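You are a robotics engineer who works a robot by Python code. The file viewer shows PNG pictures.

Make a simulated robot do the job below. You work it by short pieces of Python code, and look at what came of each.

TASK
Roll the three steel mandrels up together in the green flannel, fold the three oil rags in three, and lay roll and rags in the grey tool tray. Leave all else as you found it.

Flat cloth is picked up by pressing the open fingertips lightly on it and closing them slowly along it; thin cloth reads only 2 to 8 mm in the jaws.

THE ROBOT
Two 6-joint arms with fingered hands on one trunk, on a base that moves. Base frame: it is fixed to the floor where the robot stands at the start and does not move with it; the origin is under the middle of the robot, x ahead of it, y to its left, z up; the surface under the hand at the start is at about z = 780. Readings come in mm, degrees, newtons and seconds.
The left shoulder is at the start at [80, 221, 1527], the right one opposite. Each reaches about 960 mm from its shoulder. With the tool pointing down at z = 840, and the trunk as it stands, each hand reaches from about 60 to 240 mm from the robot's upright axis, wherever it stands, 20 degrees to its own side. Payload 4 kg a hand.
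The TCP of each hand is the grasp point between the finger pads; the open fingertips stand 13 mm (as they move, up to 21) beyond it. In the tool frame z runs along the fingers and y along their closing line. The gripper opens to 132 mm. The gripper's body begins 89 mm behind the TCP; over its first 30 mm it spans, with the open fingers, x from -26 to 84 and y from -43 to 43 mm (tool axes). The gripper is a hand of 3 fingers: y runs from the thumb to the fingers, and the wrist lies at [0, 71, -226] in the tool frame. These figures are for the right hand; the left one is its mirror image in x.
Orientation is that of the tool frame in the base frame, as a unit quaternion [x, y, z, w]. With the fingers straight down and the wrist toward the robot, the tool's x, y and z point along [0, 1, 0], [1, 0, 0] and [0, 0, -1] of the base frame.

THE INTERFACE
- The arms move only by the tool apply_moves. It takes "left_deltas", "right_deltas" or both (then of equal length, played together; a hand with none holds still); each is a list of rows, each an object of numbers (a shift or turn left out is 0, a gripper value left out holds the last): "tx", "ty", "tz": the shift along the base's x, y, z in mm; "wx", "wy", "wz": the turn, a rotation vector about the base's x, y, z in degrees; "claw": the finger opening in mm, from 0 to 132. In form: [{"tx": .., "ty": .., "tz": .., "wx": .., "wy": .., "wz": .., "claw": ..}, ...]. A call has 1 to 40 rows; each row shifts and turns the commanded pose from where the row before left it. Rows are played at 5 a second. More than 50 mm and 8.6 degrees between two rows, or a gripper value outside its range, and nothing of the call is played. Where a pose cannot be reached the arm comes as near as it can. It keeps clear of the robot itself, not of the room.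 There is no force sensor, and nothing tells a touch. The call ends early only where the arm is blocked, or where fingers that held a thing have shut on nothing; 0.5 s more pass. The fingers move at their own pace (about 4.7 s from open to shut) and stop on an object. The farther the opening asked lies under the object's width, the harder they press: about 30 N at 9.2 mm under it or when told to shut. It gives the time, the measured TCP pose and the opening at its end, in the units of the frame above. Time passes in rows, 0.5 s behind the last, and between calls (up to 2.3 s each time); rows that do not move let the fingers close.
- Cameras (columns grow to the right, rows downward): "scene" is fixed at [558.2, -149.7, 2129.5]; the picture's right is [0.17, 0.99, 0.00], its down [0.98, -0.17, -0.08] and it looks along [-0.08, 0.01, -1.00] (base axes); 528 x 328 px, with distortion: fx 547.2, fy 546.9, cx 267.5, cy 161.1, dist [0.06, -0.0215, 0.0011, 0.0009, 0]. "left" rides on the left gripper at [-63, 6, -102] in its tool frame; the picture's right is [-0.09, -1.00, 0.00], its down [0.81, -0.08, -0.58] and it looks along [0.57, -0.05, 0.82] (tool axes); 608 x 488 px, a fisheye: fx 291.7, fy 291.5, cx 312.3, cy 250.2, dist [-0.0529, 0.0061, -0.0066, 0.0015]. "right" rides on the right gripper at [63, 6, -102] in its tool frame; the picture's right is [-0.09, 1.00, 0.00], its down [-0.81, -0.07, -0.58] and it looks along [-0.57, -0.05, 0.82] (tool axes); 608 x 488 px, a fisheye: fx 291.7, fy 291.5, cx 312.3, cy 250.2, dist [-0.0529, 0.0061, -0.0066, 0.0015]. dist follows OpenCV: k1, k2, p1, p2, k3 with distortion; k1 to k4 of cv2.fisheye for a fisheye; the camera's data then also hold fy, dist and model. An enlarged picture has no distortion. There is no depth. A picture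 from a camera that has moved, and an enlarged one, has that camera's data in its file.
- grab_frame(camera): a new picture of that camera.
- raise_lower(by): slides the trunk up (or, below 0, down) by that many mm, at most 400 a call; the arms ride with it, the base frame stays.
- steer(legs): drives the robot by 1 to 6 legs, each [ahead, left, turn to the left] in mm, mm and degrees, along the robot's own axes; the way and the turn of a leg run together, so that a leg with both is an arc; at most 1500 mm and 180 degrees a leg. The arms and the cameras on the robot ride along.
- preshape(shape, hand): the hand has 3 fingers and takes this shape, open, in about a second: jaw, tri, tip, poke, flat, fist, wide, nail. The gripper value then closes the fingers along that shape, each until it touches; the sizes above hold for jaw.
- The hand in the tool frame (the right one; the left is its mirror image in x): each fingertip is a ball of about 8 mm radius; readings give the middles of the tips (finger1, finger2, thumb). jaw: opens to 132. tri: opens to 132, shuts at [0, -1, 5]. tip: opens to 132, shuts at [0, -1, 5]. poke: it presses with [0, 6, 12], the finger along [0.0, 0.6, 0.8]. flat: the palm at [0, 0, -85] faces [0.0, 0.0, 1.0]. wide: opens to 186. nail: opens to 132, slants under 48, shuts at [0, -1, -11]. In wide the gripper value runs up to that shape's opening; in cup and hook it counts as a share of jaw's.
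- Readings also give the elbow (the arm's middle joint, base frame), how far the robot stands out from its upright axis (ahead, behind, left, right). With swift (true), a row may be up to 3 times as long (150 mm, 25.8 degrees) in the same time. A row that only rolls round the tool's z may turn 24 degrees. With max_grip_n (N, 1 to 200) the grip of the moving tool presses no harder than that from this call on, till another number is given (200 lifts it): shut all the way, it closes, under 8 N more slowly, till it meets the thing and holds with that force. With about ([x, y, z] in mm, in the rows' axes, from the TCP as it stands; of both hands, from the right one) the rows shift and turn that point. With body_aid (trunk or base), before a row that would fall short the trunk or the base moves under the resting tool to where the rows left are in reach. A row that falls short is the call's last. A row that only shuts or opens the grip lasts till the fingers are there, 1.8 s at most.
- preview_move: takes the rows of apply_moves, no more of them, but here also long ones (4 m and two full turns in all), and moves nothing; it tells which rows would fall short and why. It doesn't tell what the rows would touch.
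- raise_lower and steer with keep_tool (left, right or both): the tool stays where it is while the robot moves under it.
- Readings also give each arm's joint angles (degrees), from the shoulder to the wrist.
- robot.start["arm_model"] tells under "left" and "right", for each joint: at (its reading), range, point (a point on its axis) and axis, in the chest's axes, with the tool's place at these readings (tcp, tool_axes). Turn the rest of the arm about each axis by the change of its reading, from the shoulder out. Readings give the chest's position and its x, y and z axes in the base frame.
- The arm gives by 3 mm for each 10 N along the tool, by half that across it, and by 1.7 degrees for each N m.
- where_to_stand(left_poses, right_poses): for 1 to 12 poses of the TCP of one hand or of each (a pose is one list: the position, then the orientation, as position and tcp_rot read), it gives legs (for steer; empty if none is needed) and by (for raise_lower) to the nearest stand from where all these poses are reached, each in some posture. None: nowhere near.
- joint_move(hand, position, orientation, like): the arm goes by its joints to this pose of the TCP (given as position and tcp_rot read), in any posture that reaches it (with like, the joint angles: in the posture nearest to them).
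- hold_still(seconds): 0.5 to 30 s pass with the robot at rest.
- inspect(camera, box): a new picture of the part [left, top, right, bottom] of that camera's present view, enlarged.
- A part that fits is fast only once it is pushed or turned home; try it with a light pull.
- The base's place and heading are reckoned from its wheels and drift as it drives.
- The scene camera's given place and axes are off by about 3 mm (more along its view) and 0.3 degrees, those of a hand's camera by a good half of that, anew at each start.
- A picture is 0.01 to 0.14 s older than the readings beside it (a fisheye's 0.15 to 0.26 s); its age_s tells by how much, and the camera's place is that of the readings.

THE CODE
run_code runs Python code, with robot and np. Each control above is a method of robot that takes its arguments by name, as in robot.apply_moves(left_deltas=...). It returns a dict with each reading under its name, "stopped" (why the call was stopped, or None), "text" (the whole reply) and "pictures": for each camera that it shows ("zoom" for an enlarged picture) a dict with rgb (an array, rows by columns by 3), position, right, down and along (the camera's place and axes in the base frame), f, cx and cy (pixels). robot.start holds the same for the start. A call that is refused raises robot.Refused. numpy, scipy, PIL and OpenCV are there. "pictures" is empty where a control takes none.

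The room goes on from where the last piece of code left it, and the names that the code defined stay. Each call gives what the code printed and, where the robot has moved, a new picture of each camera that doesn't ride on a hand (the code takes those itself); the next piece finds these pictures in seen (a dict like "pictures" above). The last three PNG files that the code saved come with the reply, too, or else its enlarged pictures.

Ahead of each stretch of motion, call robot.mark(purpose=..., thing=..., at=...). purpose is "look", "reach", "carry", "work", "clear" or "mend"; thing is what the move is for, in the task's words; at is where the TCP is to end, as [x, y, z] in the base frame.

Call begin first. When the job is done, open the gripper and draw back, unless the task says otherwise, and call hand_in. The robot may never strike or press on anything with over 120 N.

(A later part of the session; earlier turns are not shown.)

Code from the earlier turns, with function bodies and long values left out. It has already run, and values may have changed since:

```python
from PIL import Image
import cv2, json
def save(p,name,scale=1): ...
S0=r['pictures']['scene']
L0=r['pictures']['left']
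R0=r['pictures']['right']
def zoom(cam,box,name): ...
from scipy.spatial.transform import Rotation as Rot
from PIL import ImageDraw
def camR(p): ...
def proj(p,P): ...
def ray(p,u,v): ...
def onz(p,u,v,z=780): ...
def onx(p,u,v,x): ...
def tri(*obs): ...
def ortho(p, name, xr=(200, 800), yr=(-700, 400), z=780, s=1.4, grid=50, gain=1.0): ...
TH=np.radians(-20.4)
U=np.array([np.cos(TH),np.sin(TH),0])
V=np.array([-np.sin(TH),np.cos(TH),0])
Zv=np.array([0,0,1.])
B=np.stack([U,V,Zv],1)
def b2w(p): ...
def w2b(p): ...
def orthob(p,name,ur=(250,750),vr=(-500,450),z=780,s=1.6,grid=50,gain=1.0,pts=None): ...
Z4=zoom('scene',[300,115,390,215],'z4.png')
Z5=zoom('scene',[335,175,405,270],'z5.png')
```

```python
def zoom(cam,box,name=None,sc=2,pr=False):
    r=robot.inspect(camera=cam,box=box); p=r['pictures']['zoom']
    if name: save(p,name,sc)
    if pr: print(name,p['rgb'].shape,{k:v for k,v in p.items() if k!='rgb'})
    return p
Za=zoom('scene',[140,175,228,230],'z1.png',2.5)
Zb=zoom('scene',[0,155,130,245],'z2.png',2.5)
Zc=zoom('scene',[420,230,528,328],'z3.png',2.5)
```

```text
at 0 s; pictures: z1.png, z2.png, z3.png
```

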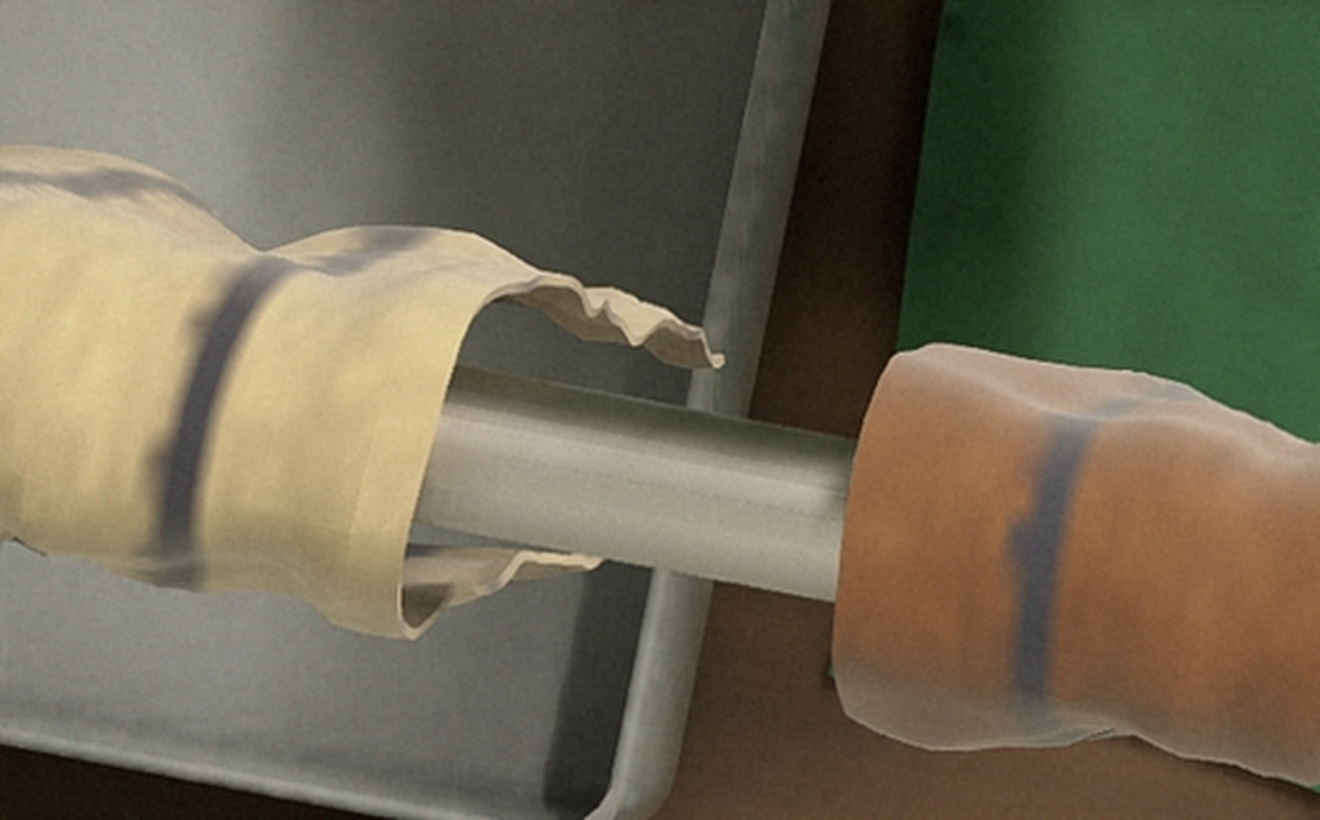

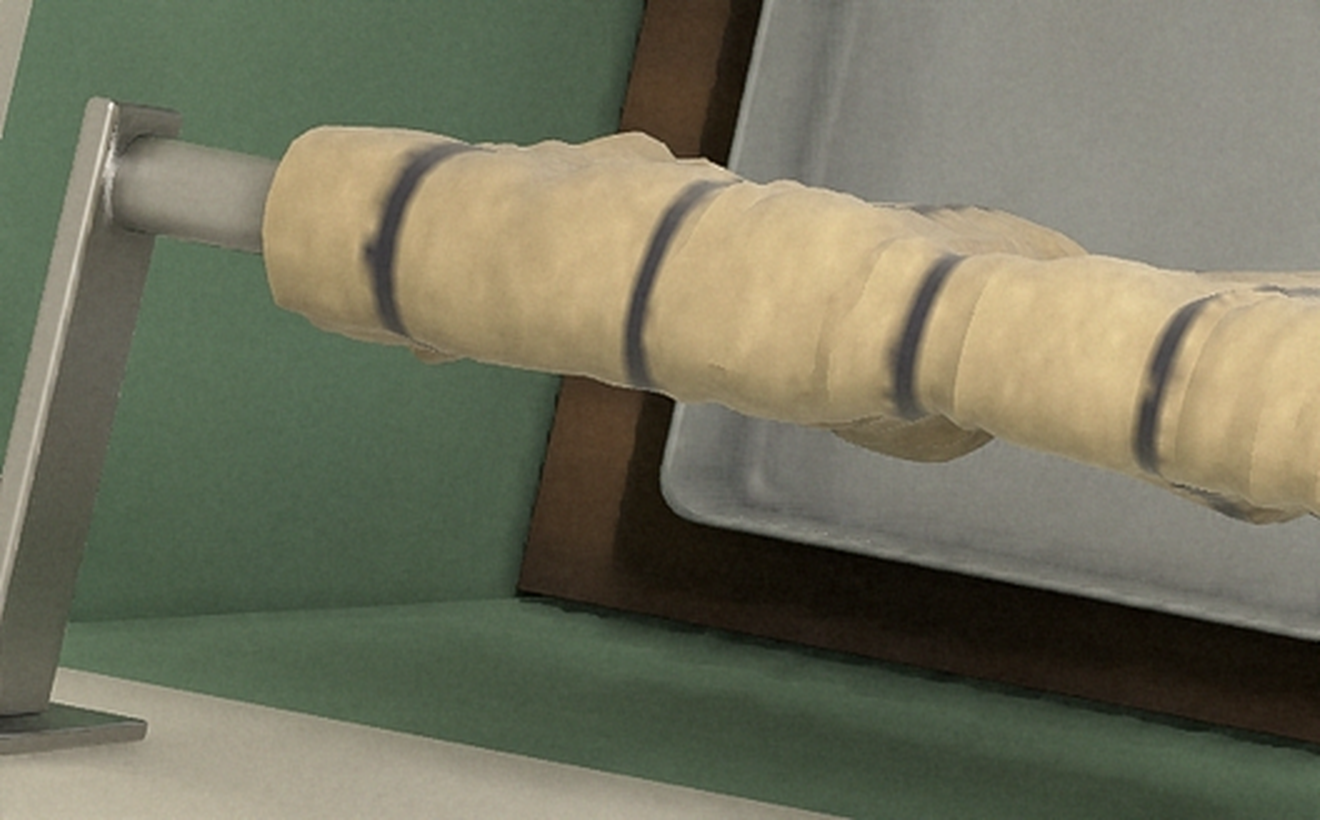

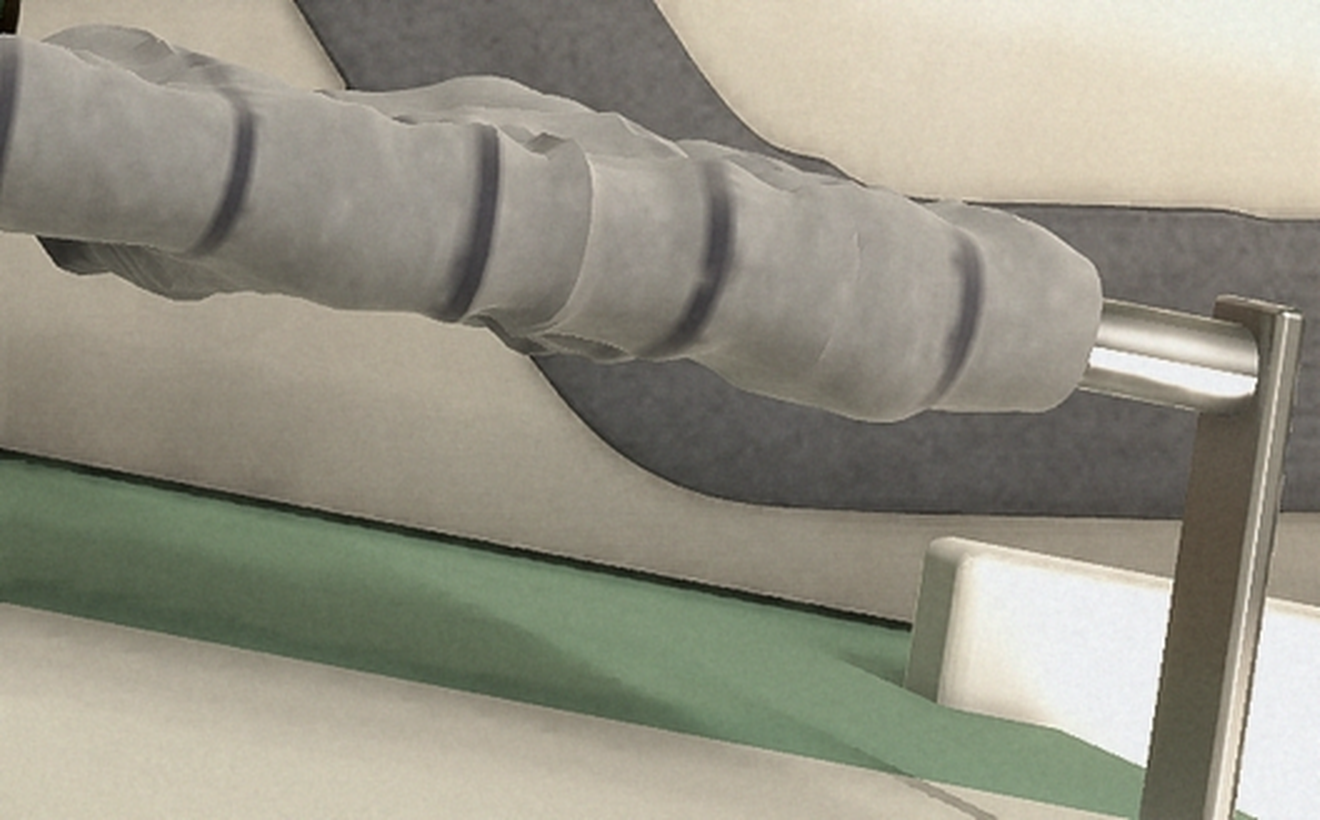

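View /workdir/runs/start0/o1.png

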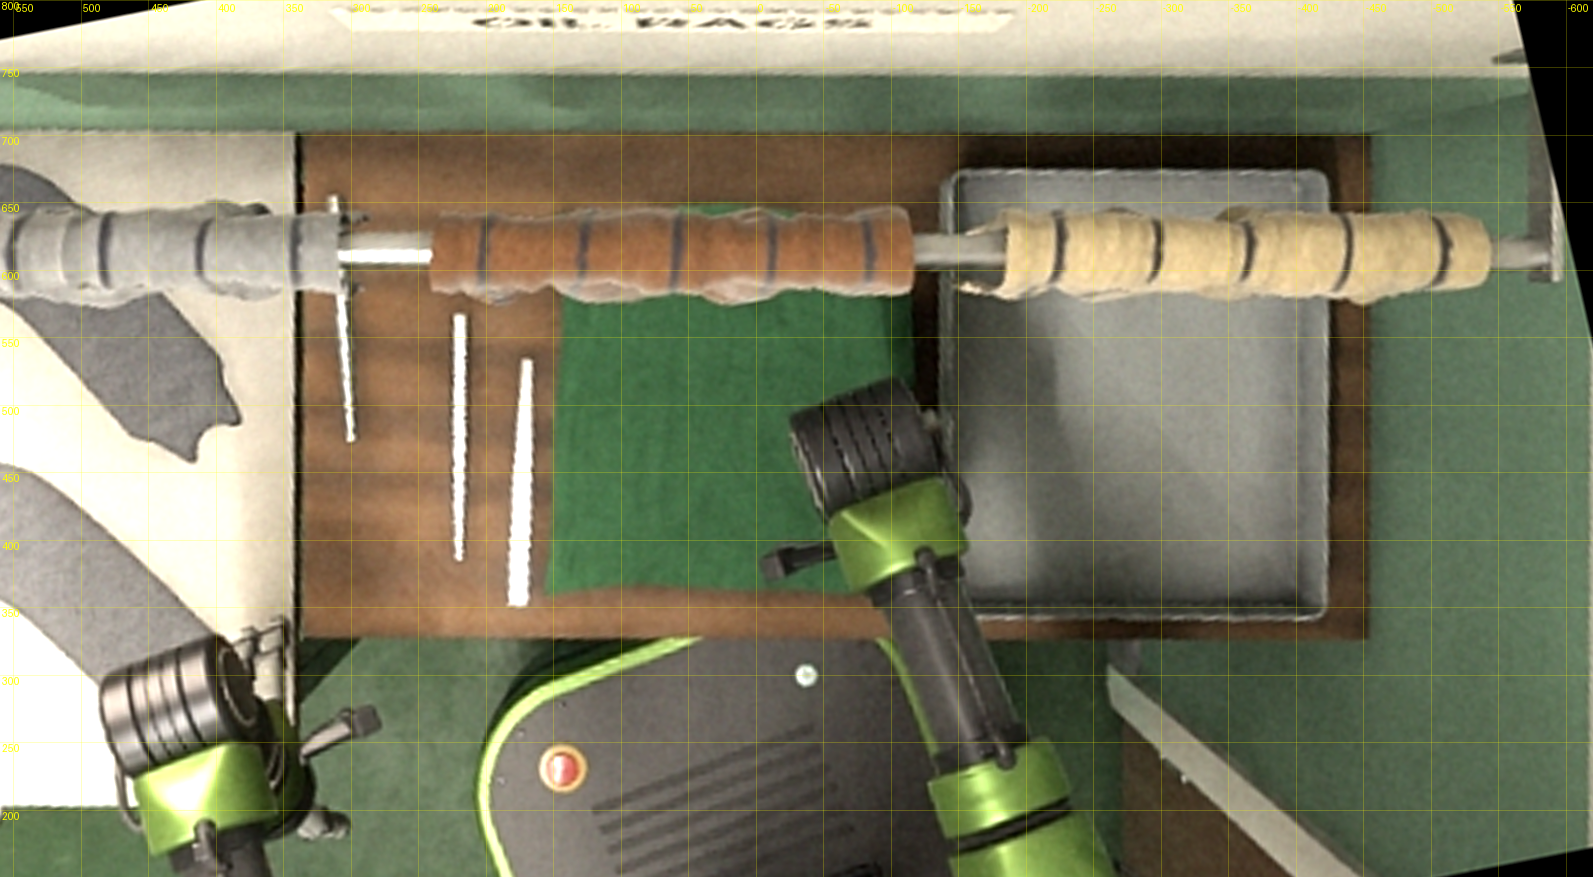

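```python
AM=robot.start['arm_model']
IDX=[0,1,3,4,5,6]
def rotv(ax,deg):
    ax=np.array(ax,float); return Rot.from_rotvec(ax/np.linalg.norm(ax)*np.radians(deg)).as_matrix()
def fk(h,q):
    m=AM[h]; R=np.eye(3); t=np.zeros(3); pts=[]
    for k,i in enumerate(IDX):
        p=np.array(m['point'][i]); pts.append(R@p+t)
        Ri=rotv(m['axis'][i],q[k]-m['at'][i]); ti=p-Ri@p
        t=R@ti+t; R=R@Ri
    return R@np.array(m['tcp'])+t, R@np.array(m['tool_axes']).T, pts
def ik(h,P,R):
    """P,R in chest frame; returns list of (q, margin)"""
    m=AM[h]; sg=1 if h=='left' else -1
    R0=np.array(m['tool_axes']).T; W0=np.array(m['point'][5]); wt=R0.T@(W0-np.array(m['tcp']))
    W=P+R@wt; S=np.array(m['point'][1]); E0=np.array(m['point'][3])
    L1=np.linalg.norm(E0-S); L2=np.linalg.norm(W0-E0)
    a1_0=np.degrees(np.arctan2(E0[0]-S[0],-(E0[2]-S[2]))); a2_0=np.degrees(np.arctan2(W0[0]-E0[0],-(W0[2]-E0[2])))
    d=W-S; yaw=np.degrees(np.arctan2(d[1],d[0])); r=np.hypot(d[0],d[1]); D=np.linalg.norm(d)
    if D>L1+L2-1: return []
    g=np.degrees(np.arctan2(r,-d[2]))
    a1=g-np.degrees(np.arccos((L1**2+D*D-L2**2)/(2*L1*D))); a2=g+np.degrees(np.arccos((L2**2+D*D-L1**2)/(2*L2*D)))
    q1=m['at'][0]+sg*yaw; q2=m['at'][1]+a1-a1_0; q4=m['at'][3]+(a2-a1)-(a2_0-a1_0)
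    Ra=rotv(m['axis'][0],q1-m['at'][0])@rotv(m['axis'][1],q2-m['at'][1])@rotv(m['axis'][3],q4-m['at'][3])
    a5,a6,a7=[np.array(m['axis'][i])/np.linalg.norm(m['axis'][i]) for i in (4,5,6)]
    Rz=rotv(a6,-m['at'][5]); a7z=Rz@a7; s7=np.sign(a7z@a5)
    Rw=Ra.T@R@R0.T@Rz.T   # = R5(q5) R6(q6) R7z(q7)
    F=np.stack([a5,a6,np.cross(a5,a6)],1)
    u_,s_,v_=np.linalg.svd(F.T@Rw@F)
    e=Rot.from_matrix(u_@v_).as_euler('XYX',degrees=True)
    out=[]
    wrap=lambda a:(a+180)%360-180
    for e5,e6,e7 in ((e[0],e[1],e[2]),(wrap(e[0]+180),-e[1],wrap(e[2]+180))):
        q=np.array([q1,q2,q4,e5,e6,e7*s7]); rg=np.array([m['range'][i] for i in IDX])
        out.append((q,float(np.min(np.minimum(q-rg[:,0],rg[:,1]-q)))))
    return out
for h in ('left','right'):
    q=np.array([10,20,60,30,-80,50.]); P,R,_=fk(h,q); print(h,[ (np.round(a,1),round(b,1)) for a,b in ik(h,P,R)])
def toolR(yaw=0,tilt=0,lean=0):
    """bench frame. yaw: direction of tool y (fingers) from +u, ccw. tilt: about tool x, + = fingers point toward +y side. lean: about tool y, + = fingers point toward +x side"""
    R=np.array([[0,1,0],[1,0,0],[0,0,-1.]]).T
    return rotv([0,0,1],yaw)@R@rotv([1,0,0],-tilt)@rotv([0,1,0],lean)
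print(np.round(toolR(0,30),2))
def ikb(h,P,R,base=(0,0),cz=1527,hd=0):
    Rb=rotv([0,0,1],hd)
    return ik(h,Rb.T@(np.array(P,float)-np.array([base[0]+2.5,base[1],cz])),Rb.T@R)
def best(h,P,R,**k):
    s=ikb(h,P,R,**k)
    return max(s,key=lambda a:a[1]) if s else (None,-999)
import warnings; warnings.filterwarnings('ignore')
for cz in (1587,1527,1427,1327):
  print('cz',cz)
  for yaw in (0,180,90,-90):
    print(' yaw',yaw)
    for u in (350,420,500,580):
        print('  u',u,[ (t,int(best('left',[u,80,800],toolR(yaw,t),cz=cz)[1])) for t in (-70,-50,-30,0,15,30,50,70)])
```

```text
left [(array([  10.,   20.,   60., -150.,   80., -130.]), 14.0), (array([ 10.,  20.,  60.,  30., -80.,  50.]), 35.0)]
right [(array([  10. ,   20. ,   60. , -150. ,   80. , -130.1]), 14.0), (array([ 10. ,  20. ,  60. ,  30. , -80. ,  49.9]), 35.0)]
[[ 0.    0.87  0.5 ]
 [ 1.    0.    0.  ]
 [ 0.    0.5  -0.87]]
cz 1587
 yaw 0
  u 350 [(-70, -999), (-50, -999), (-30, -999), (0, 15), (15, 26), (30, 41), (50, 49), (70, 47)]
  u 420 [(-70, -999), (-50, -999), (-30, -999), (0, 22), (15, 27), (30, 41), (50, 57), (70, 50)]
  u 500 [(-70, -999), (-50, -999), (-30, -999), (0, -999), (15, 27), (30, 44), (50, 52), (70, 38)]
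  u 580 [(-70, -999), (-50, -999), (-30, -999), (0, -999), (15, -999), (30, -999), (50, 30), (70, -999)]
 yaw 180
  u 350 [(-70, -999), (-50, 27), (-30, 50), (0, 53), (15, 30), (30, 18), (50, -999), (70, -999)]
  u 420 [(-70, -999), (-50, -999), (-30, 55), (0, 43), (15, 23), (30, 14), (50, -999), (70, -999)]
  u 500 [(-70, -999), (-50, -999), (-30, 43), (0, 37), (15, 20), (30, -999), (50, -999), (70, -999)]
  u 580 [(-70, -999), (-50, -999), (-30, -999), (0, -999), (15, -999), (30, -999), (50, -999), (70, -999)]
 yaw 90
  u 350 [(-70, -999), (-50, -999), (-30, 32), (0, 53), (15, 57), (30, 51), (50, 32), (70, -999)]
  u 420 [(-70, -999), (-50, -999), (-30, 25), (0, 52), (15, 56), (30, 49), (50, -999), (70, -999)]
  u 500 [(-70, -999), (-50, -999), (-30, -999), (0, 34), (15, 34), (30, -999), (50, -999), (70, -999)]
  u 580 [(-70, -999), (-50, -999), (-30, -999), (0, -999), (15, -999), (30, -999), (50, -999), (70, -999)]
 yaw -90
  u 350 [(-70, -999), (-50, -999), (-30, -999), (0, 24), (15, 35), (30, 46), (50, 56), (70, 38)]
  u 420 [(-70, -999), (-50, -999), (-30, -999), (0, 30), (15, 38), (30, 48), (50, 49), (70, -999)]
  u 500 [(-70, -999), (-50, -999), (-30, -999), (0, -999), (15, 31), (30, 35), (50, -999), (70, -999)]
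  u 580 [(-70, -999), (-50, -999), (-30, -999), (0, -999), (15, -999), (30, -999), (50, -999), (70, -999)]
cz 1527
 yaw 0
  u 350 [(-70, -999), (-50, -999), (-30, -999), (0, 3), (15, 15), (30, 31), (50, 44), (70, 44)]
  u 420 [(-70, -999), (-50, -999), (-30, -999), (0, 5), (15, 15), (30, 30), (50, 52), (70, 50)]
  u 500 [(-70, -999), (-50, -999), (-30, -999), (0, 17), (15, 18), (30, 30), (50, 53), (70, 59)]
  u 580 [(-70, -999), (-50, -999), (-30, -999), (0, -999), (15, -999), (30, 36), (50, 56), (70, 50)]
 yaw 180
  u 350 [(-70, -999), (-50, 37), (-30, 43), (0, 44), (15, 26), (30, 17), (50, 10), (70, -999)]
  u 420 [(-70, -999), (-50, 43), (-30, 50), (0, 34), (15, 20), (30, 13), (50, 7), (70, -999)]
  u 500 [(-70, -999), (-50, 29), (-30, 59), (0, 27), (15, 15), (30, 10), (50, -999), (70, -999)]
  u 580 [(-70, -999), (-50, 18), (-30, 53), (0, 24), (15, 14), (30, -999), (50, -999), (70, -999)]
 yaw 90
  u 350 [(-70, -999), (-50, 13), (-30, 28), (0, 45), (15, 47), (30, 44), (50, 35), (70, -999)]
  u 420 [(-70, -999), (-50, -999), (-30, 29), (0, 43), (15, 45), (30, 44), (50, 40), (70, -999)]
  u 500 [(-70, -999), (-50, -999), (-30, 32), (0, 44), (15, 47), (30, 48), (50, -999), (70, -999)]
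  u 580 [(-70, -999), (-50, -999), (-30, -999), (0, 28), (15, 27), (30, -999), (50, -999), (70, -999)]
 yaw -90
  u 350 [(-70, -999), (-50, -999), (-30, 1), (0, 14), (15, 25), (30, 36), (50, 45), (70, 46)]
  u 420 [(-70, -999), (-50, -999), (-30, -999), (0, 18), (15, 27), (30, 36), (50, 45), (70, 48)]
  u 500 [(-70, -999), (-50, -999), (-30, -999), (0, 26), (15, 32), (30, 39), (50, 48), (70, -999)]
  u 580 [(-70, -999), (-50, -999), (-30, -999), (0, -999), (15, 22), (30, 29), (50, -999), (70, -999)]
cz 1427
 yaw 0
  u 350 [(-70, -999), (-50, -999), (-30, -27), (0, -13), (15, 0), (30, 15), (50, 36), (70, 36)]
  u 420 [(-70, -999), (-50, -999), (-30, -18), (0, -12), (15, -1), (30, 13), (50, 37), (70, 42)]
  u 500 [(-70, -999), (-50, -999), (-30, -999), (0, -8), (15, 0), (30, 13), (50, 36), (70, 51)]
  u 580 [(-70, -999), (-50, -999), (-30, -999), (0, 4), (15, 5), (30, 16), (50, 37), (70, 62)]
 yaw 180
  u 350 [(-70, 21), (-50, 37), (-30, 36), (0, 34), (15, 22), (30, 15), (50, 11), (70, 8)]
  u 420 [(-70, 34), (-50, 43), (-30, 43), (0, 25), (15, 16), (30, 11), (50, 8), (70, -999)]
  u 500 [(-70, 23), (-50, 46), (-30, 52), (0, 19), (15, 12), (30, 8), (50, 5), (70, -999)]
  u 580 [(-70, 15), (-50, 40), (-30, 59), (0, 15), (15, 9), (30, 7), (50, -999), (70, -999)]
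 yaw 90
  u 350 [(-70, -2), (-50, 10), (-30, 21), (0, 33), (15, 32), (30, 27), (50, 20), (70, 15)]
  u 420 [(-70, 0), (-50, 13), (-30, 22), (0, 30), (15, 30), (30, 27), (50, 23), (70, 21)]
  u 500 [(-70, -999), (-50, 15), (-30, 24), (0, 30), (15, 30), (30, 29), (50, 28), (70, 16)]
  u 580 [(-70, -999), (-50, -999), (-30, 27), (0, 33), (15, 34), (30, 35), (50, 29), (70, -999)]
 yaw -90
  u 350 [(-70, -999), (-50, -19), (-30, -14), (0, 0), (15, 9), (30, 19), (50, 28), (70, 30)]
  u 420 [(-70, -999), (-50, -999), (-30, -7), (0, 3), (15, 11), (30, 19), (50, 27), (70, 31)]
  u 500 [(-70, -999), (-50, -999), (-30, 1), (0, 9), (15, 15), (30, 21), (50, 28), (70, 34)]
  u 580 [(-70, -999), (-50, -999), (-30, -999), (0, 17), (15, 21), (30, 26), (50, 34), (70, 39)]
cz 1327
 yaw 0
  u 350 [(-70, -999), (-50, -45), (-30, -41), (0, -28), (15, -17), (30, -1), (50, 19), (70, 25)]
  u 420 [(-70, -999), (-50, -999), (-30, -39), (0, -28), (15, -18), (30, -3), (50, 20), (70, 29)]
  u 500 [(-70, -999), (-50, -999), (-30, -27), (0, -25), (15, -16), (30, -3), (50, 19), (70, 36)]
  u 580 [(-70, -999), (-50, -999), (-30, -999), (0, -17), (15, -11), (30, 0), (50, 20), (70, 45)]
 yaw 180
  u 350 [(-70, 28), (-50, 31), (-30, 23), (0, 19), (15, 18), (30, 14), (50, 2), (70, -4)]
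  u 420 [(-70, 40), (-50, 37), (-30, 27), (0, 19), (15, 13), (30, 10), (50, 5), (70, 1)]
  u 500 [(-70, 37), (-50, 42), (-30, 34), (0, 13), (15, 10), (30, 8), (50, 6), (70, -999)]
  u 580 [(-70, 30), (-50, 51), (-30, 33), (0, 10), (15, 7), (30, 6), (50, -999), (70, -999)]
 yaw 90
  u 350 [(-70, 1), (-50, 9), (-30, 16), (0, 20), (15, 16), (30, 11), (50, 3), (70, -1)]
  u 420 [(-70, 4), (-50, 12), (-30, 17), (0, 17), (15, 14), (30, 10), (50, 6), (70, 3)]
  u 500 [(-70, 6), (-50, 14), (-30, 18), (0, 17), (15, 15), (30, 13), (50, 10), (70, 10)]
  u 580 [(-70, -999), (-50, 16), (-30, 20), (0, 20), (15, 18), (30, 17), (50, 18), (70, 23)]
 yaw -90
  u 350 [(-70, -31), (-50, -27), (-30, -23), (0, -13), (15, -5), (30, 2), (50, 12), (70, 16)]
  u 420 [(-70, -999), (-50, -20), (-30, -16), (0, -9), (15, -3), (30, 2), (50, 11), (70, 16)]
  u 500 [(-70, -999), (-50, -12), (-30, -9), (0, -3), (15, 0), (30, 5), (50, 12), (70, 18)]
  u 580 [(-70, -999), (-50, -999), (-30, 0), (0, 3), (15, 6), (30, 10), (50, 16), (70, 23)]
at 0 s; pictures: none, as the robot has not moved
```

```python
Za=zoom('right',[120,190,300,330],'z1.png',1.8)
Zb=zoom('right',[470,130,608,360],'z2.png',1.8)
Zc=zoom('right',[0,100,200,460],'z3.png',1.8)
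for yaw in (60,90,120,150,180,-150,-120,-90,-45):
    print(yaw,[ (np.round(q).astype(int).tolist(),int(m)) for q,m in ikb('left',[420,80,800],toolR(yaw,0))])
```

```text
60 [([-12, 4, 70, -142, 89, -114], 21), ([-12, 4, 70, 38, -89, 66], 26)]
90 [([-12, -2, 77, -138, 71, -91], 25), ([-12, -2, 77, 42, -71, 89], 43)]
120 [([-15, -7, 82, -144, 51, -63], 20), ([-15, -7, 82, 36, -51, 117], 54)]
150 [([-21, -9, 84, -170, 36, -15], -5), ([-21, -9, 84, 10, -36, 165], 7)]
180 [([-28, -8, 83, 153, 42, 42], 10), ([-28, -8, 83, -27, -42, -138], 34)]
-150 [([-32, -4, 79, 139, 61, 78], 24), ([-32, -4, 79, -41, -61, -102], 54)]
-120 [([-34, 1, 73, 139, 80, 103], 24), ([-34, 1, 73, -41, -80, -77], 34)]
-90 [([-32, 7, 66, 147, 96, 125], 17), ([-32, 7, 66, -33, -96, -55], 18)]
-45 [([-26, 13, 58, 167, 109, 161], -3), ([-26, 13, 58, -13, -109, -19], 5)]
at 0 s; pictures: z1.png, z2.png, z3.png
```

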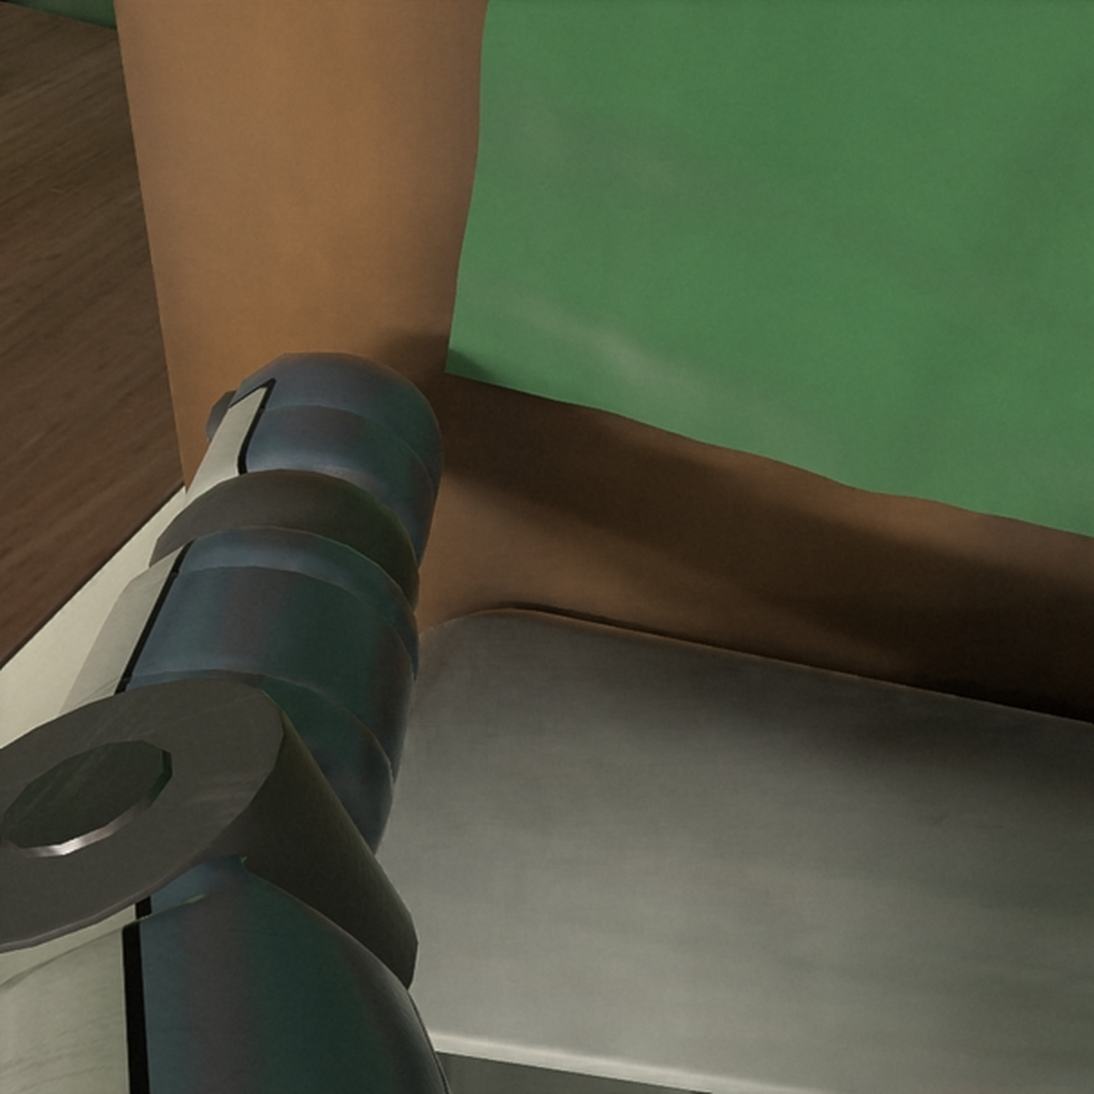

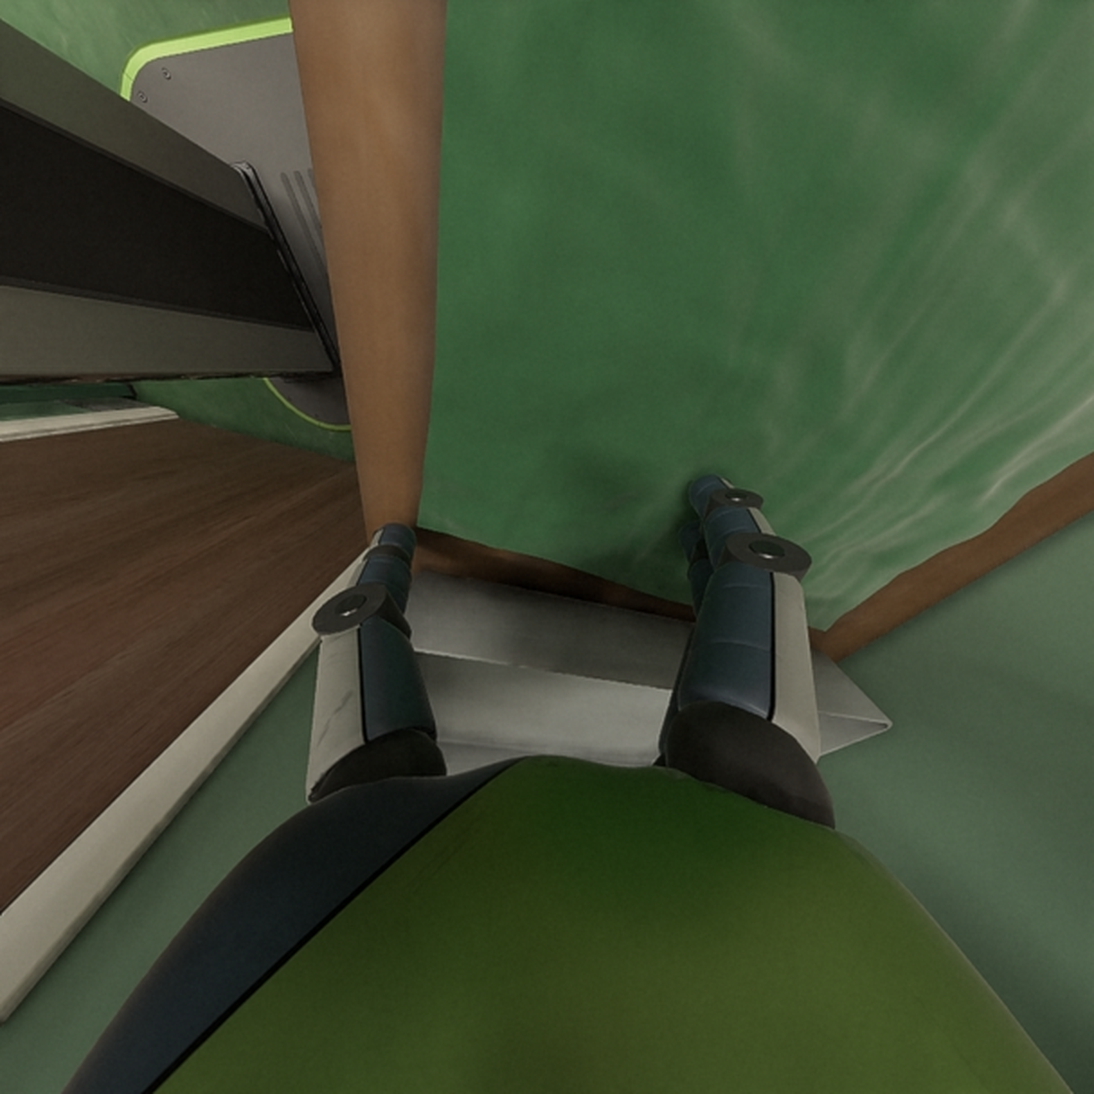

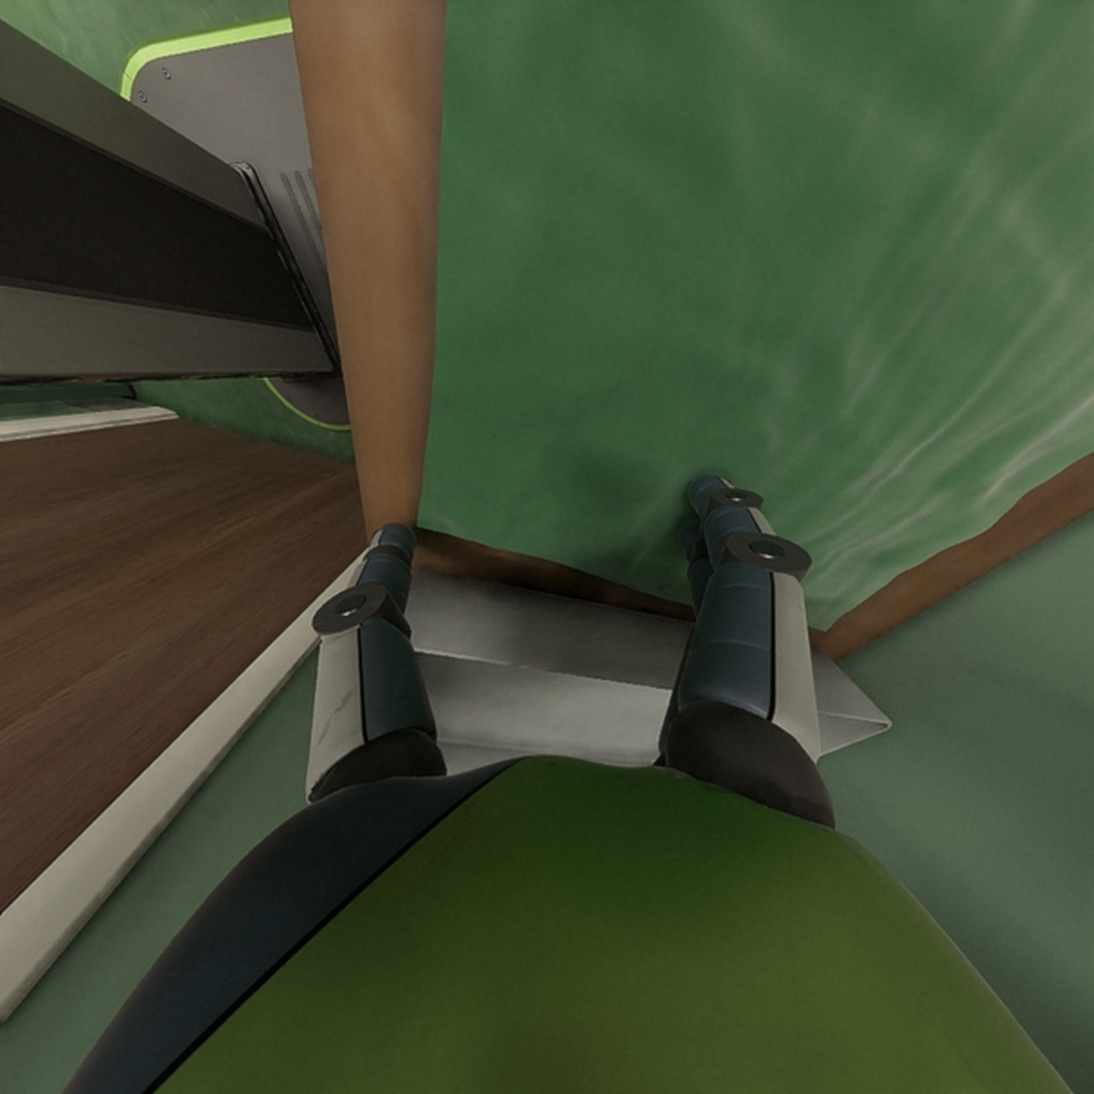

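```python
X,res=tri((S0,983/3-.33,235/3-.33),(L0,823/2-.25,162/2-.25)); print('estop',X,res)
for uv in [(1062,200),(1025,20),(900,322),(1000,298),(1050,250),(672,270)]:
    print('base outline',np.round(onz(S0,uv[0]/3,uv[1]/3,X[2]-25)))
# bench corner
X,res=tri((S0,1196/3-.33,390/3-.33),(L0,386/2-.25,318/2-.25)); print('bench corner',w2b(X),res)
# panel top edge: plane from scene line, intersect with right-camera rays
def planefrom(p,a,b):
    n=np.cross(ray(p,*a),ray(p,*b)); return n/np.linalg.norm(n),np.array(p['position'])
def onplane(p,uv,pl):
    d=ray(p,*uv); o=np.array(p['position']); return o+d*((pl[1]-o)@pl[0])/(d@pl[0])
pl=planefrom(S0,(348/3,0),(495/3,200/3))
for uv in [(105,810),(150,700),(215,590),(270,515)]: print('panel',np.round(w2b(onplane(R0,(uv[0]/2,uv[1]/2),pl))))
pl=planefrom(S0,(590/3,520/3),(555/3,660/3))
for uv in [(370,708),(600,757),(850,775),(1110,752)]: print('rim',np.round(w2b(onplane(R0,(uv[0]/2,uv[1]/2),pl))))
Za=zoom('scene',[90,0,200,100],'z1.png',2.5)
Zb=zoom('left',[200,20,420,240],'z2.png',1.5)
```

```text
estop [150.34872353 133.32628227 249.05358631] [np.float64(1.6219185642986813), np.float64(1.6219185642986784)]
base outline [123. 236. 224.]
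base outline [-98. 232. 224.]
base outline [233.  23. 224.]
base outline [225. 143. 224.]
base outline [179. 211. 224.]
base outline [ 126. -231.  224.]
bench corner [327.59221941 337.24325258 774.4300545 ] [np.float64(1.806162719629338), np.float64(1.8061627196291907)]
panel [  60. -495.  844.]
panel [  49. -506.  704.]
panel [  64. -490.  550.]
panel [  88. -465.  435.]
rim [ 377. -116.  847.]
rim [ 422. -119.  846.]
rim [ 483. -122.  844.]
rim [ 632. -129.  842.]
at 0 s; pictures: z1.png, z2.png
```

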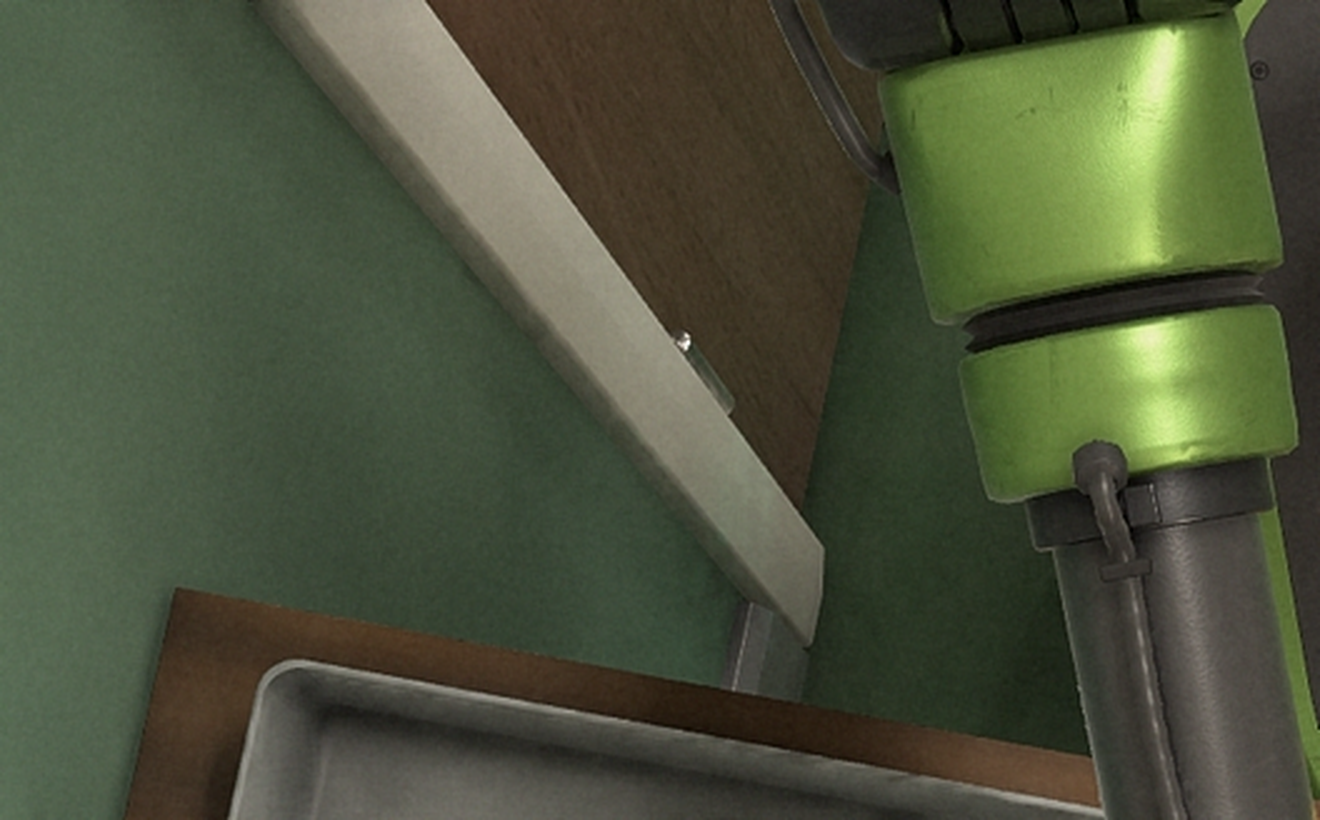

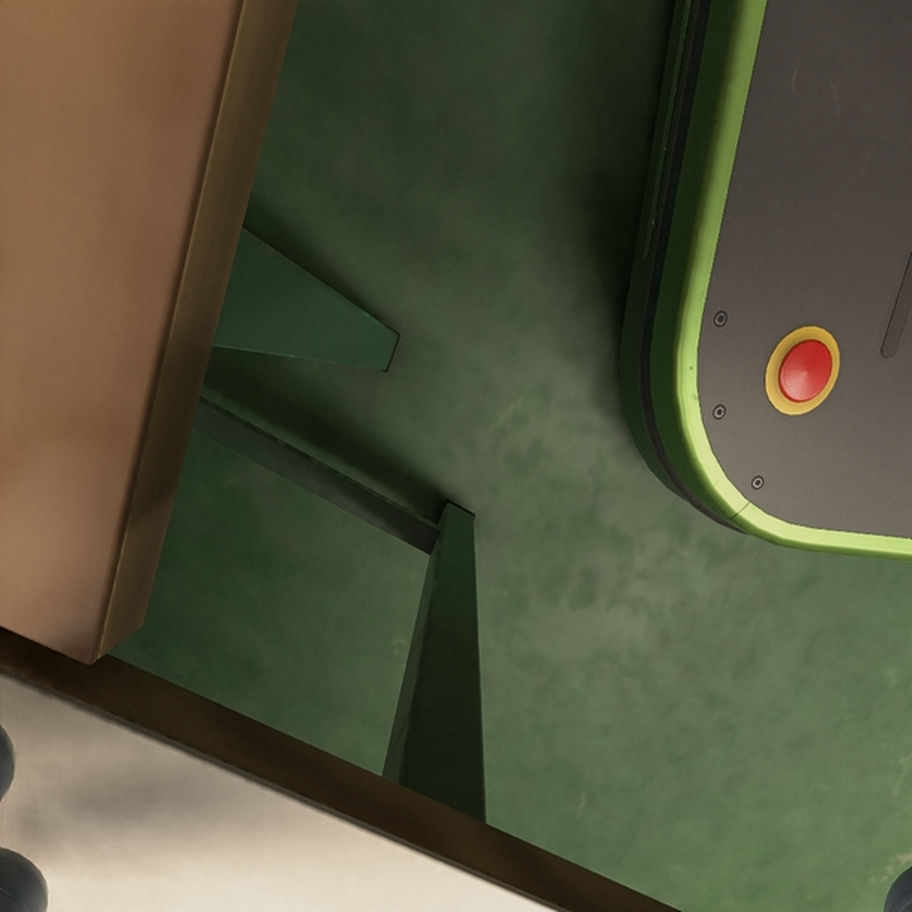

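```python
from scipy.interpolate import PchipInterpolator
import shutil; print(shutil.which('gcc'),shutil.which('cc'))
LAST=dict(robot.start); CMD={}
def upd(r):
    LAST.update({k:v for k,v in r.items() if k!='pictures'})
def angles(Rb,near):
    R0=np.array([[0,1,0],[1,0,0],[0,0,-1.]]).T
    from scipy.optimize import least_squares
    f=lambda a: np.concatenate([Rot.from_matrix(toolR(*a).T@Rb).as_rotvec(),1e-6*(a-np.array(near))])
    return least_squares(f,np.array(near,float)).x
def meas(h,near=None):
    P=w2b(LAST[h+'_position']); Rb=B.T@Rot.from_quat(LAST[h+'_tcp_rot']).as_matrix()
    a=angles(Rb,near if near is not None else CMD[h][3:6])
    return np.concatenate([P,a,[LAST[h+'_opening']]])
def sync(h,near=None,claw=None):
    c=CMD[h][6] if h in CMD else 132
    CMD[h]=meas(h,near); CMD[h][6]=c if claw is None else claw
def tips(h):
    P=w2b(LAST[h+'_position']); Rb=B.T@Rot.from_quat(LAST[h+'_tcp_rot']).as_matrix()
    return P+np.array(LAST[h+'_fingertips'])@Rb.T
for h in ('left','right'): sync(h,(20,0,0))
def path(h,wps,ns):
    K=np.array([CMD[h]]+[np.array(w,float) for w in wps]); t=np.concatenate([[0],np.cumsum(ns)]).astype(float)
    te=np.concatenate([[-1],t,[t[-1]+1]]); Ke=np.vstack([K[0],K,K[-1]])
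    return PchipInterpolator(te,Ke)(np.arange(1,int(t[-1])+1))
def rows(h,S):
    out=[]; a=CMD[h]
    for b in S:
        d=b2w(b[:3]-a[:3]); w=np.degrees(Rot.from_matrix(B@toolR(*b[3:6])@toolR(*a[3:6]).T@B.T).as_rotvec())
        out.append(dict(tx=float(d[0]),ty=float(d[1]),tz=float(d[2]),wx=float(w[0]),wy=float(w[1]),wz=float(w[2]),claw=float(np.clip(b[6],0,186)))); a=b
    return out
def chest():
    return np.array(LAST['chest position']),np.array(LAST['chest axes']).T
def joints(h,S):
    C,Rc=chest(); q=np.array(LAST[h+'_joint angles'])[IDX]; out=[]
    for s in S:
        sol=ik(h,Rc.T@(b2w(s[:3])-C),Rc.T@B@toolR(*s[3:6]))
        if not sol: out.append((None,-999,0)); continue
        qq,m=min(sol,key=lambda a:np.abs(a[0]-q).max()); out.append((qq,m,np.abs(qq-q).max())); q=qq
    return out
def status():
    for h in ('left','right'):
        print(h,'cmd',np.round(CMD[h],1).tolist(),'\n    meas',np.round(meas(h),1).tolist(),'q',LAST[h+'_joint angles'],'\n    tips',np.round(tips(h),1).tolist())
    print('t',LAST['time_s'],'chest',LAST['chest position'],'base',LAST['robot x, y, heading'],'stopped',LAST['stopped'])
def play(SL=None,SR=None,dry=False,quiet=False,**kw):
    SS={h:np.array(S,float) for h,S in (('left',SL),('right',SR)) if S is not None}
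    args={h+'_deltas':rows(h,S) for h,S in SS.items()}
    for h,S in SS.items():
        J=joints(h,S); R_=args[h+'_deltas']
        ms=max(np.linalg.norm([r['tx'],r['ty'],r['tz']]) for r in R_); mr=max(np.linalg.norm([r['wx'],r['wy'],r['wz']]) for r in R_)
        if dry or min(j[1] for j in J)<2: print(h,'rows',len(S),'max step %.1f mm %.1f deg'%(ms,mr),'min margin %.0f'%min(j[1] for j in J),'max dq %.0f'%max(j[2] for j in J),'end q',None if J[-1][0] is None else np.round(J[-1][0]).tolist())
    if dry:
        r=robot.preview_move(**args); print(r['text'][:700]); return r
    r=robot.apply_moves(**args,**kw); upd(r)
    for h,S in SS.items(): CMD[h]=S[-1].copy()
    if r['stopped']: print('STOPPED',r['stopped']); print(r['text'])
    if not quiet: status()
    return r
def go(L=None,R=None,ns=None,**kw):
    return play(path('left',L,ns) if L is not None else None, path('right',R,ns) if R is not None else None,**kw)
def mark(purpose,thing,P): robot.mark(purpose=purpose,thing=thing,at=[float(x) for x in b2w(np.array(P[:3],float))])
status()
def preturn(s):  # pose wanted in the bench frame after the base has turned -> pose before the turn
    s=np.array(s,float); s[:3]=w2b(s[:3]); s[3]+=20.4; return s
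Lw=preturn([390,190,930,-90,0,20,60]); Rw=preturn([320,-190,1000,100,0,-45,132])
print(Lw,Rw)
m=lambda h,w:np.concatenate([CMD[h][:2]*.9+w[:2]*.1,[885],CMD[h][3:6]*.85+w[3:6]*.15,[CMD[h][6]*.8+w[6]*.2]])
go([m('left',Lw),Lw],[m('right',Rw),Rw],[5,14],dry=True)
```

```text
None None
left cmd [263.8, 333.8, 801.5, 20.4, 0.0, -0.0, 132.0] 
    meas [263.8, 333.8, 801.5, 20.4, 0.0, -0.0, 132.0] q [0.0, -0.9, 0.0, 76.2, 0.0, -115.2, 0.0] 
    tips [[337.9, 347.7, 796.9], [329.2, 371.0, 796.4], [193.8, 307.3, 797.5]]
right cmd [417.7, -80.6, 801.6, 20.2, 0.0, -0.0, 132.0] 
    meas [417.7, -80.6, 801.6, 20.2, 0.0, -0.0, 132.0] q [0.0, -1.0, 0.0, 76.2, 0.0, -115.2, 0.0] 
    tips [[482.9, -43.5, 796.5], [491.0, -67.0, 796.7], [347.5, -106.7, 798.2]]
t 0.0 chest [2.5, 0.0, 1527.2] base [-3.2, -1.4, -0.1] stopped None
[299.31128691 314.02667646 930.         -69.6          0.
  20.          60.        ] [ 366.15892563  -66.54052286 1000.          120.4           0.
  -45.          132.        ]
left rows 19 max step 23.3 mm 7.6 deg min margin -14 max dq 5 end q [-24.0, -20.0, 113.0, -44.0, -93.0, -62.0]
right rows 19 max step 21.9 mm 9.1 deg min margin -14 max dq 6 end q [-46.0, -44.0, 128.0, -58.0, -83.0, -30.0]
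left hand would fall short: row 1, 2, 3, 4, 5, 6, 7, 8, 9, 10, 11, 12, 13, 14 (row 1: joint 5 at its end (1 is at the shoulder); short by 7.0 mm and 1.0 degrees; another posture of the arm reaches the last pose; with body_aid the robot looks for a place from which the rows are in reach)
right hand would fall short: row 1, 2, 3, 4, 5, 6, 7, 8, 9, 10, 11, 12, 13 (row 1: joint 5 at its end (1 is at the shoulder); short by 6.0 mm and 1.0 degrees; another posture of the arm reaches the last pose; with body_aid the robot looks for a place from which the rows are in reach)
left fingertips at the last pose, as now bent (base frame): [[380.0, 116.0, 922.0], [402.0, 116.0, 930.0], [391.0, 265.0, 927.0
at 0 s; pictures: scene
```

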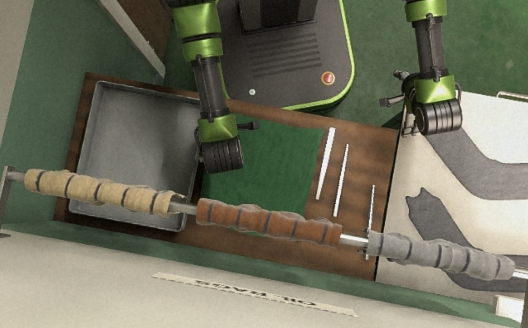

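```python
def m(h,w):
    s=np.concatenate([CMD[h][:2]*.9+w[:2]*.1,[875],CMD[h][3:6]*.88+w[3:6]*.12,[CMD[h][6]*.8+w[6]*.2]]); s[4]=20; return s
def m2(h,w):
    s=CMD[h]*.45+w*.55; s[2]=.3*875+.7*w[2]; s[4]=20; return s
SL=path('left',[m('left',Lw),m2('left',Lw),Lw],[5,7,9]); SR=path('right',[m('right',Rw),m2('right',Rw),Rw],[5,7,9])
r=play(SL,SR,dry=True)
print([round(j[1]) for j in joints('left',SL)]);print([round(j[1]) for j in joints('right',SR)])
```

```text
left rows 21 max step 19.8 mm 6.5 deg min margin 0 max dq 8 end q [-24.0, -20.0, 113.0, -44.0, -93.0, -62.0]
right rows 21 max step 19.3 mm 7.3 deg min margin 0 max dq 8 end q [-46.0, -44.0, 128.0, -58.0, -83.0, -30.0]
every row is in reach
left fingertips at the last pose, as now bent (base frame): [[380.0, 116.0, 922.0], [402.0, 116.0, 930.0], [391.0, 265.0, 927.0]]
right fingertips at the last pose, as now bent (base frame): [[301.0, -118.0, 989.0], [318.0, -115.0, 1006.0], [335.0, -263.0, 998.0]]
[0, 2, 4, 6, 7, 6, 6, 6, 7, 8, 10, 12, 13, 14, 15, 16, 18, 19, 20, 21, 22]
[0, 2, 5, 7, 7, 6, 5, 5, 5, 7, 10, 13, 16, 18, 18, 18, 18, 18, 18, 18, 19]
at 0 s; pictures: scene
```

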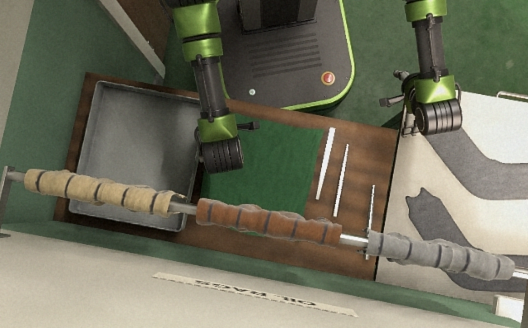

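```python
def body(h,S):
    C,Rc=chest(); E=[];W=[]
    for q,m_,d in joints(h,S):
        if q is None: continue
        pts=fk(h,q)[2]; E.append(w2b(C+Rc@pts[2])); W.append(w2b(C+Rc@pts[4]))
    return np.array(E),np.array(W)
def clear(h,S):
    E,W=body(h,S); print(h,'elbow min',np.round(E.min(0)),'max',np.round(E.max(0)),'| wrist min',np.round(W.min(0)),'max',np.round(W.max(0)))
Rw=preturn([370,-220,990,105,0,-45,132])
SR=path('right',[m('right',Rw),m2('right',Rw),Rw],[5,7,10]); SL=path('left',[m('left',Lw),m2('left',Lw),Lw],[5,7,10])
clear('right',SR); clear('left',SL); print(Rw, body('right',SR)[0][-1], b2w(body('right',SR)[0][-1]))
print([round(j[1]) for j in joints('right',SR)])
```

```text
right elbow min [ -28. -299. 1150.] max [ 172. -171. 1219.] | wrist min [ 253. -112. 1035.] max [ 476.  -53. 1174.]
left elbow min [ -91.  214. 1150.] max [  19.  242. 1161.] | wrist min [ 252.  221. 1036.] max [ 323.  354. 1151.]
[423.48018652 -77.23038018 990.         125.4          0.
 -45.         132.        ] [ -28.14991781 -298.66144306 1218.5474671 ] [-130.48944163 -270.11771706 1218.5474671 ]
[0, 2, 5, 7, 7, 6, 5, 6, 7, 10, 14, 18, 22, 22, 22, 21, 21, 21, 21, 21, 21, 21]
at 0 s; pictures: none, as the robot has not moved
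```

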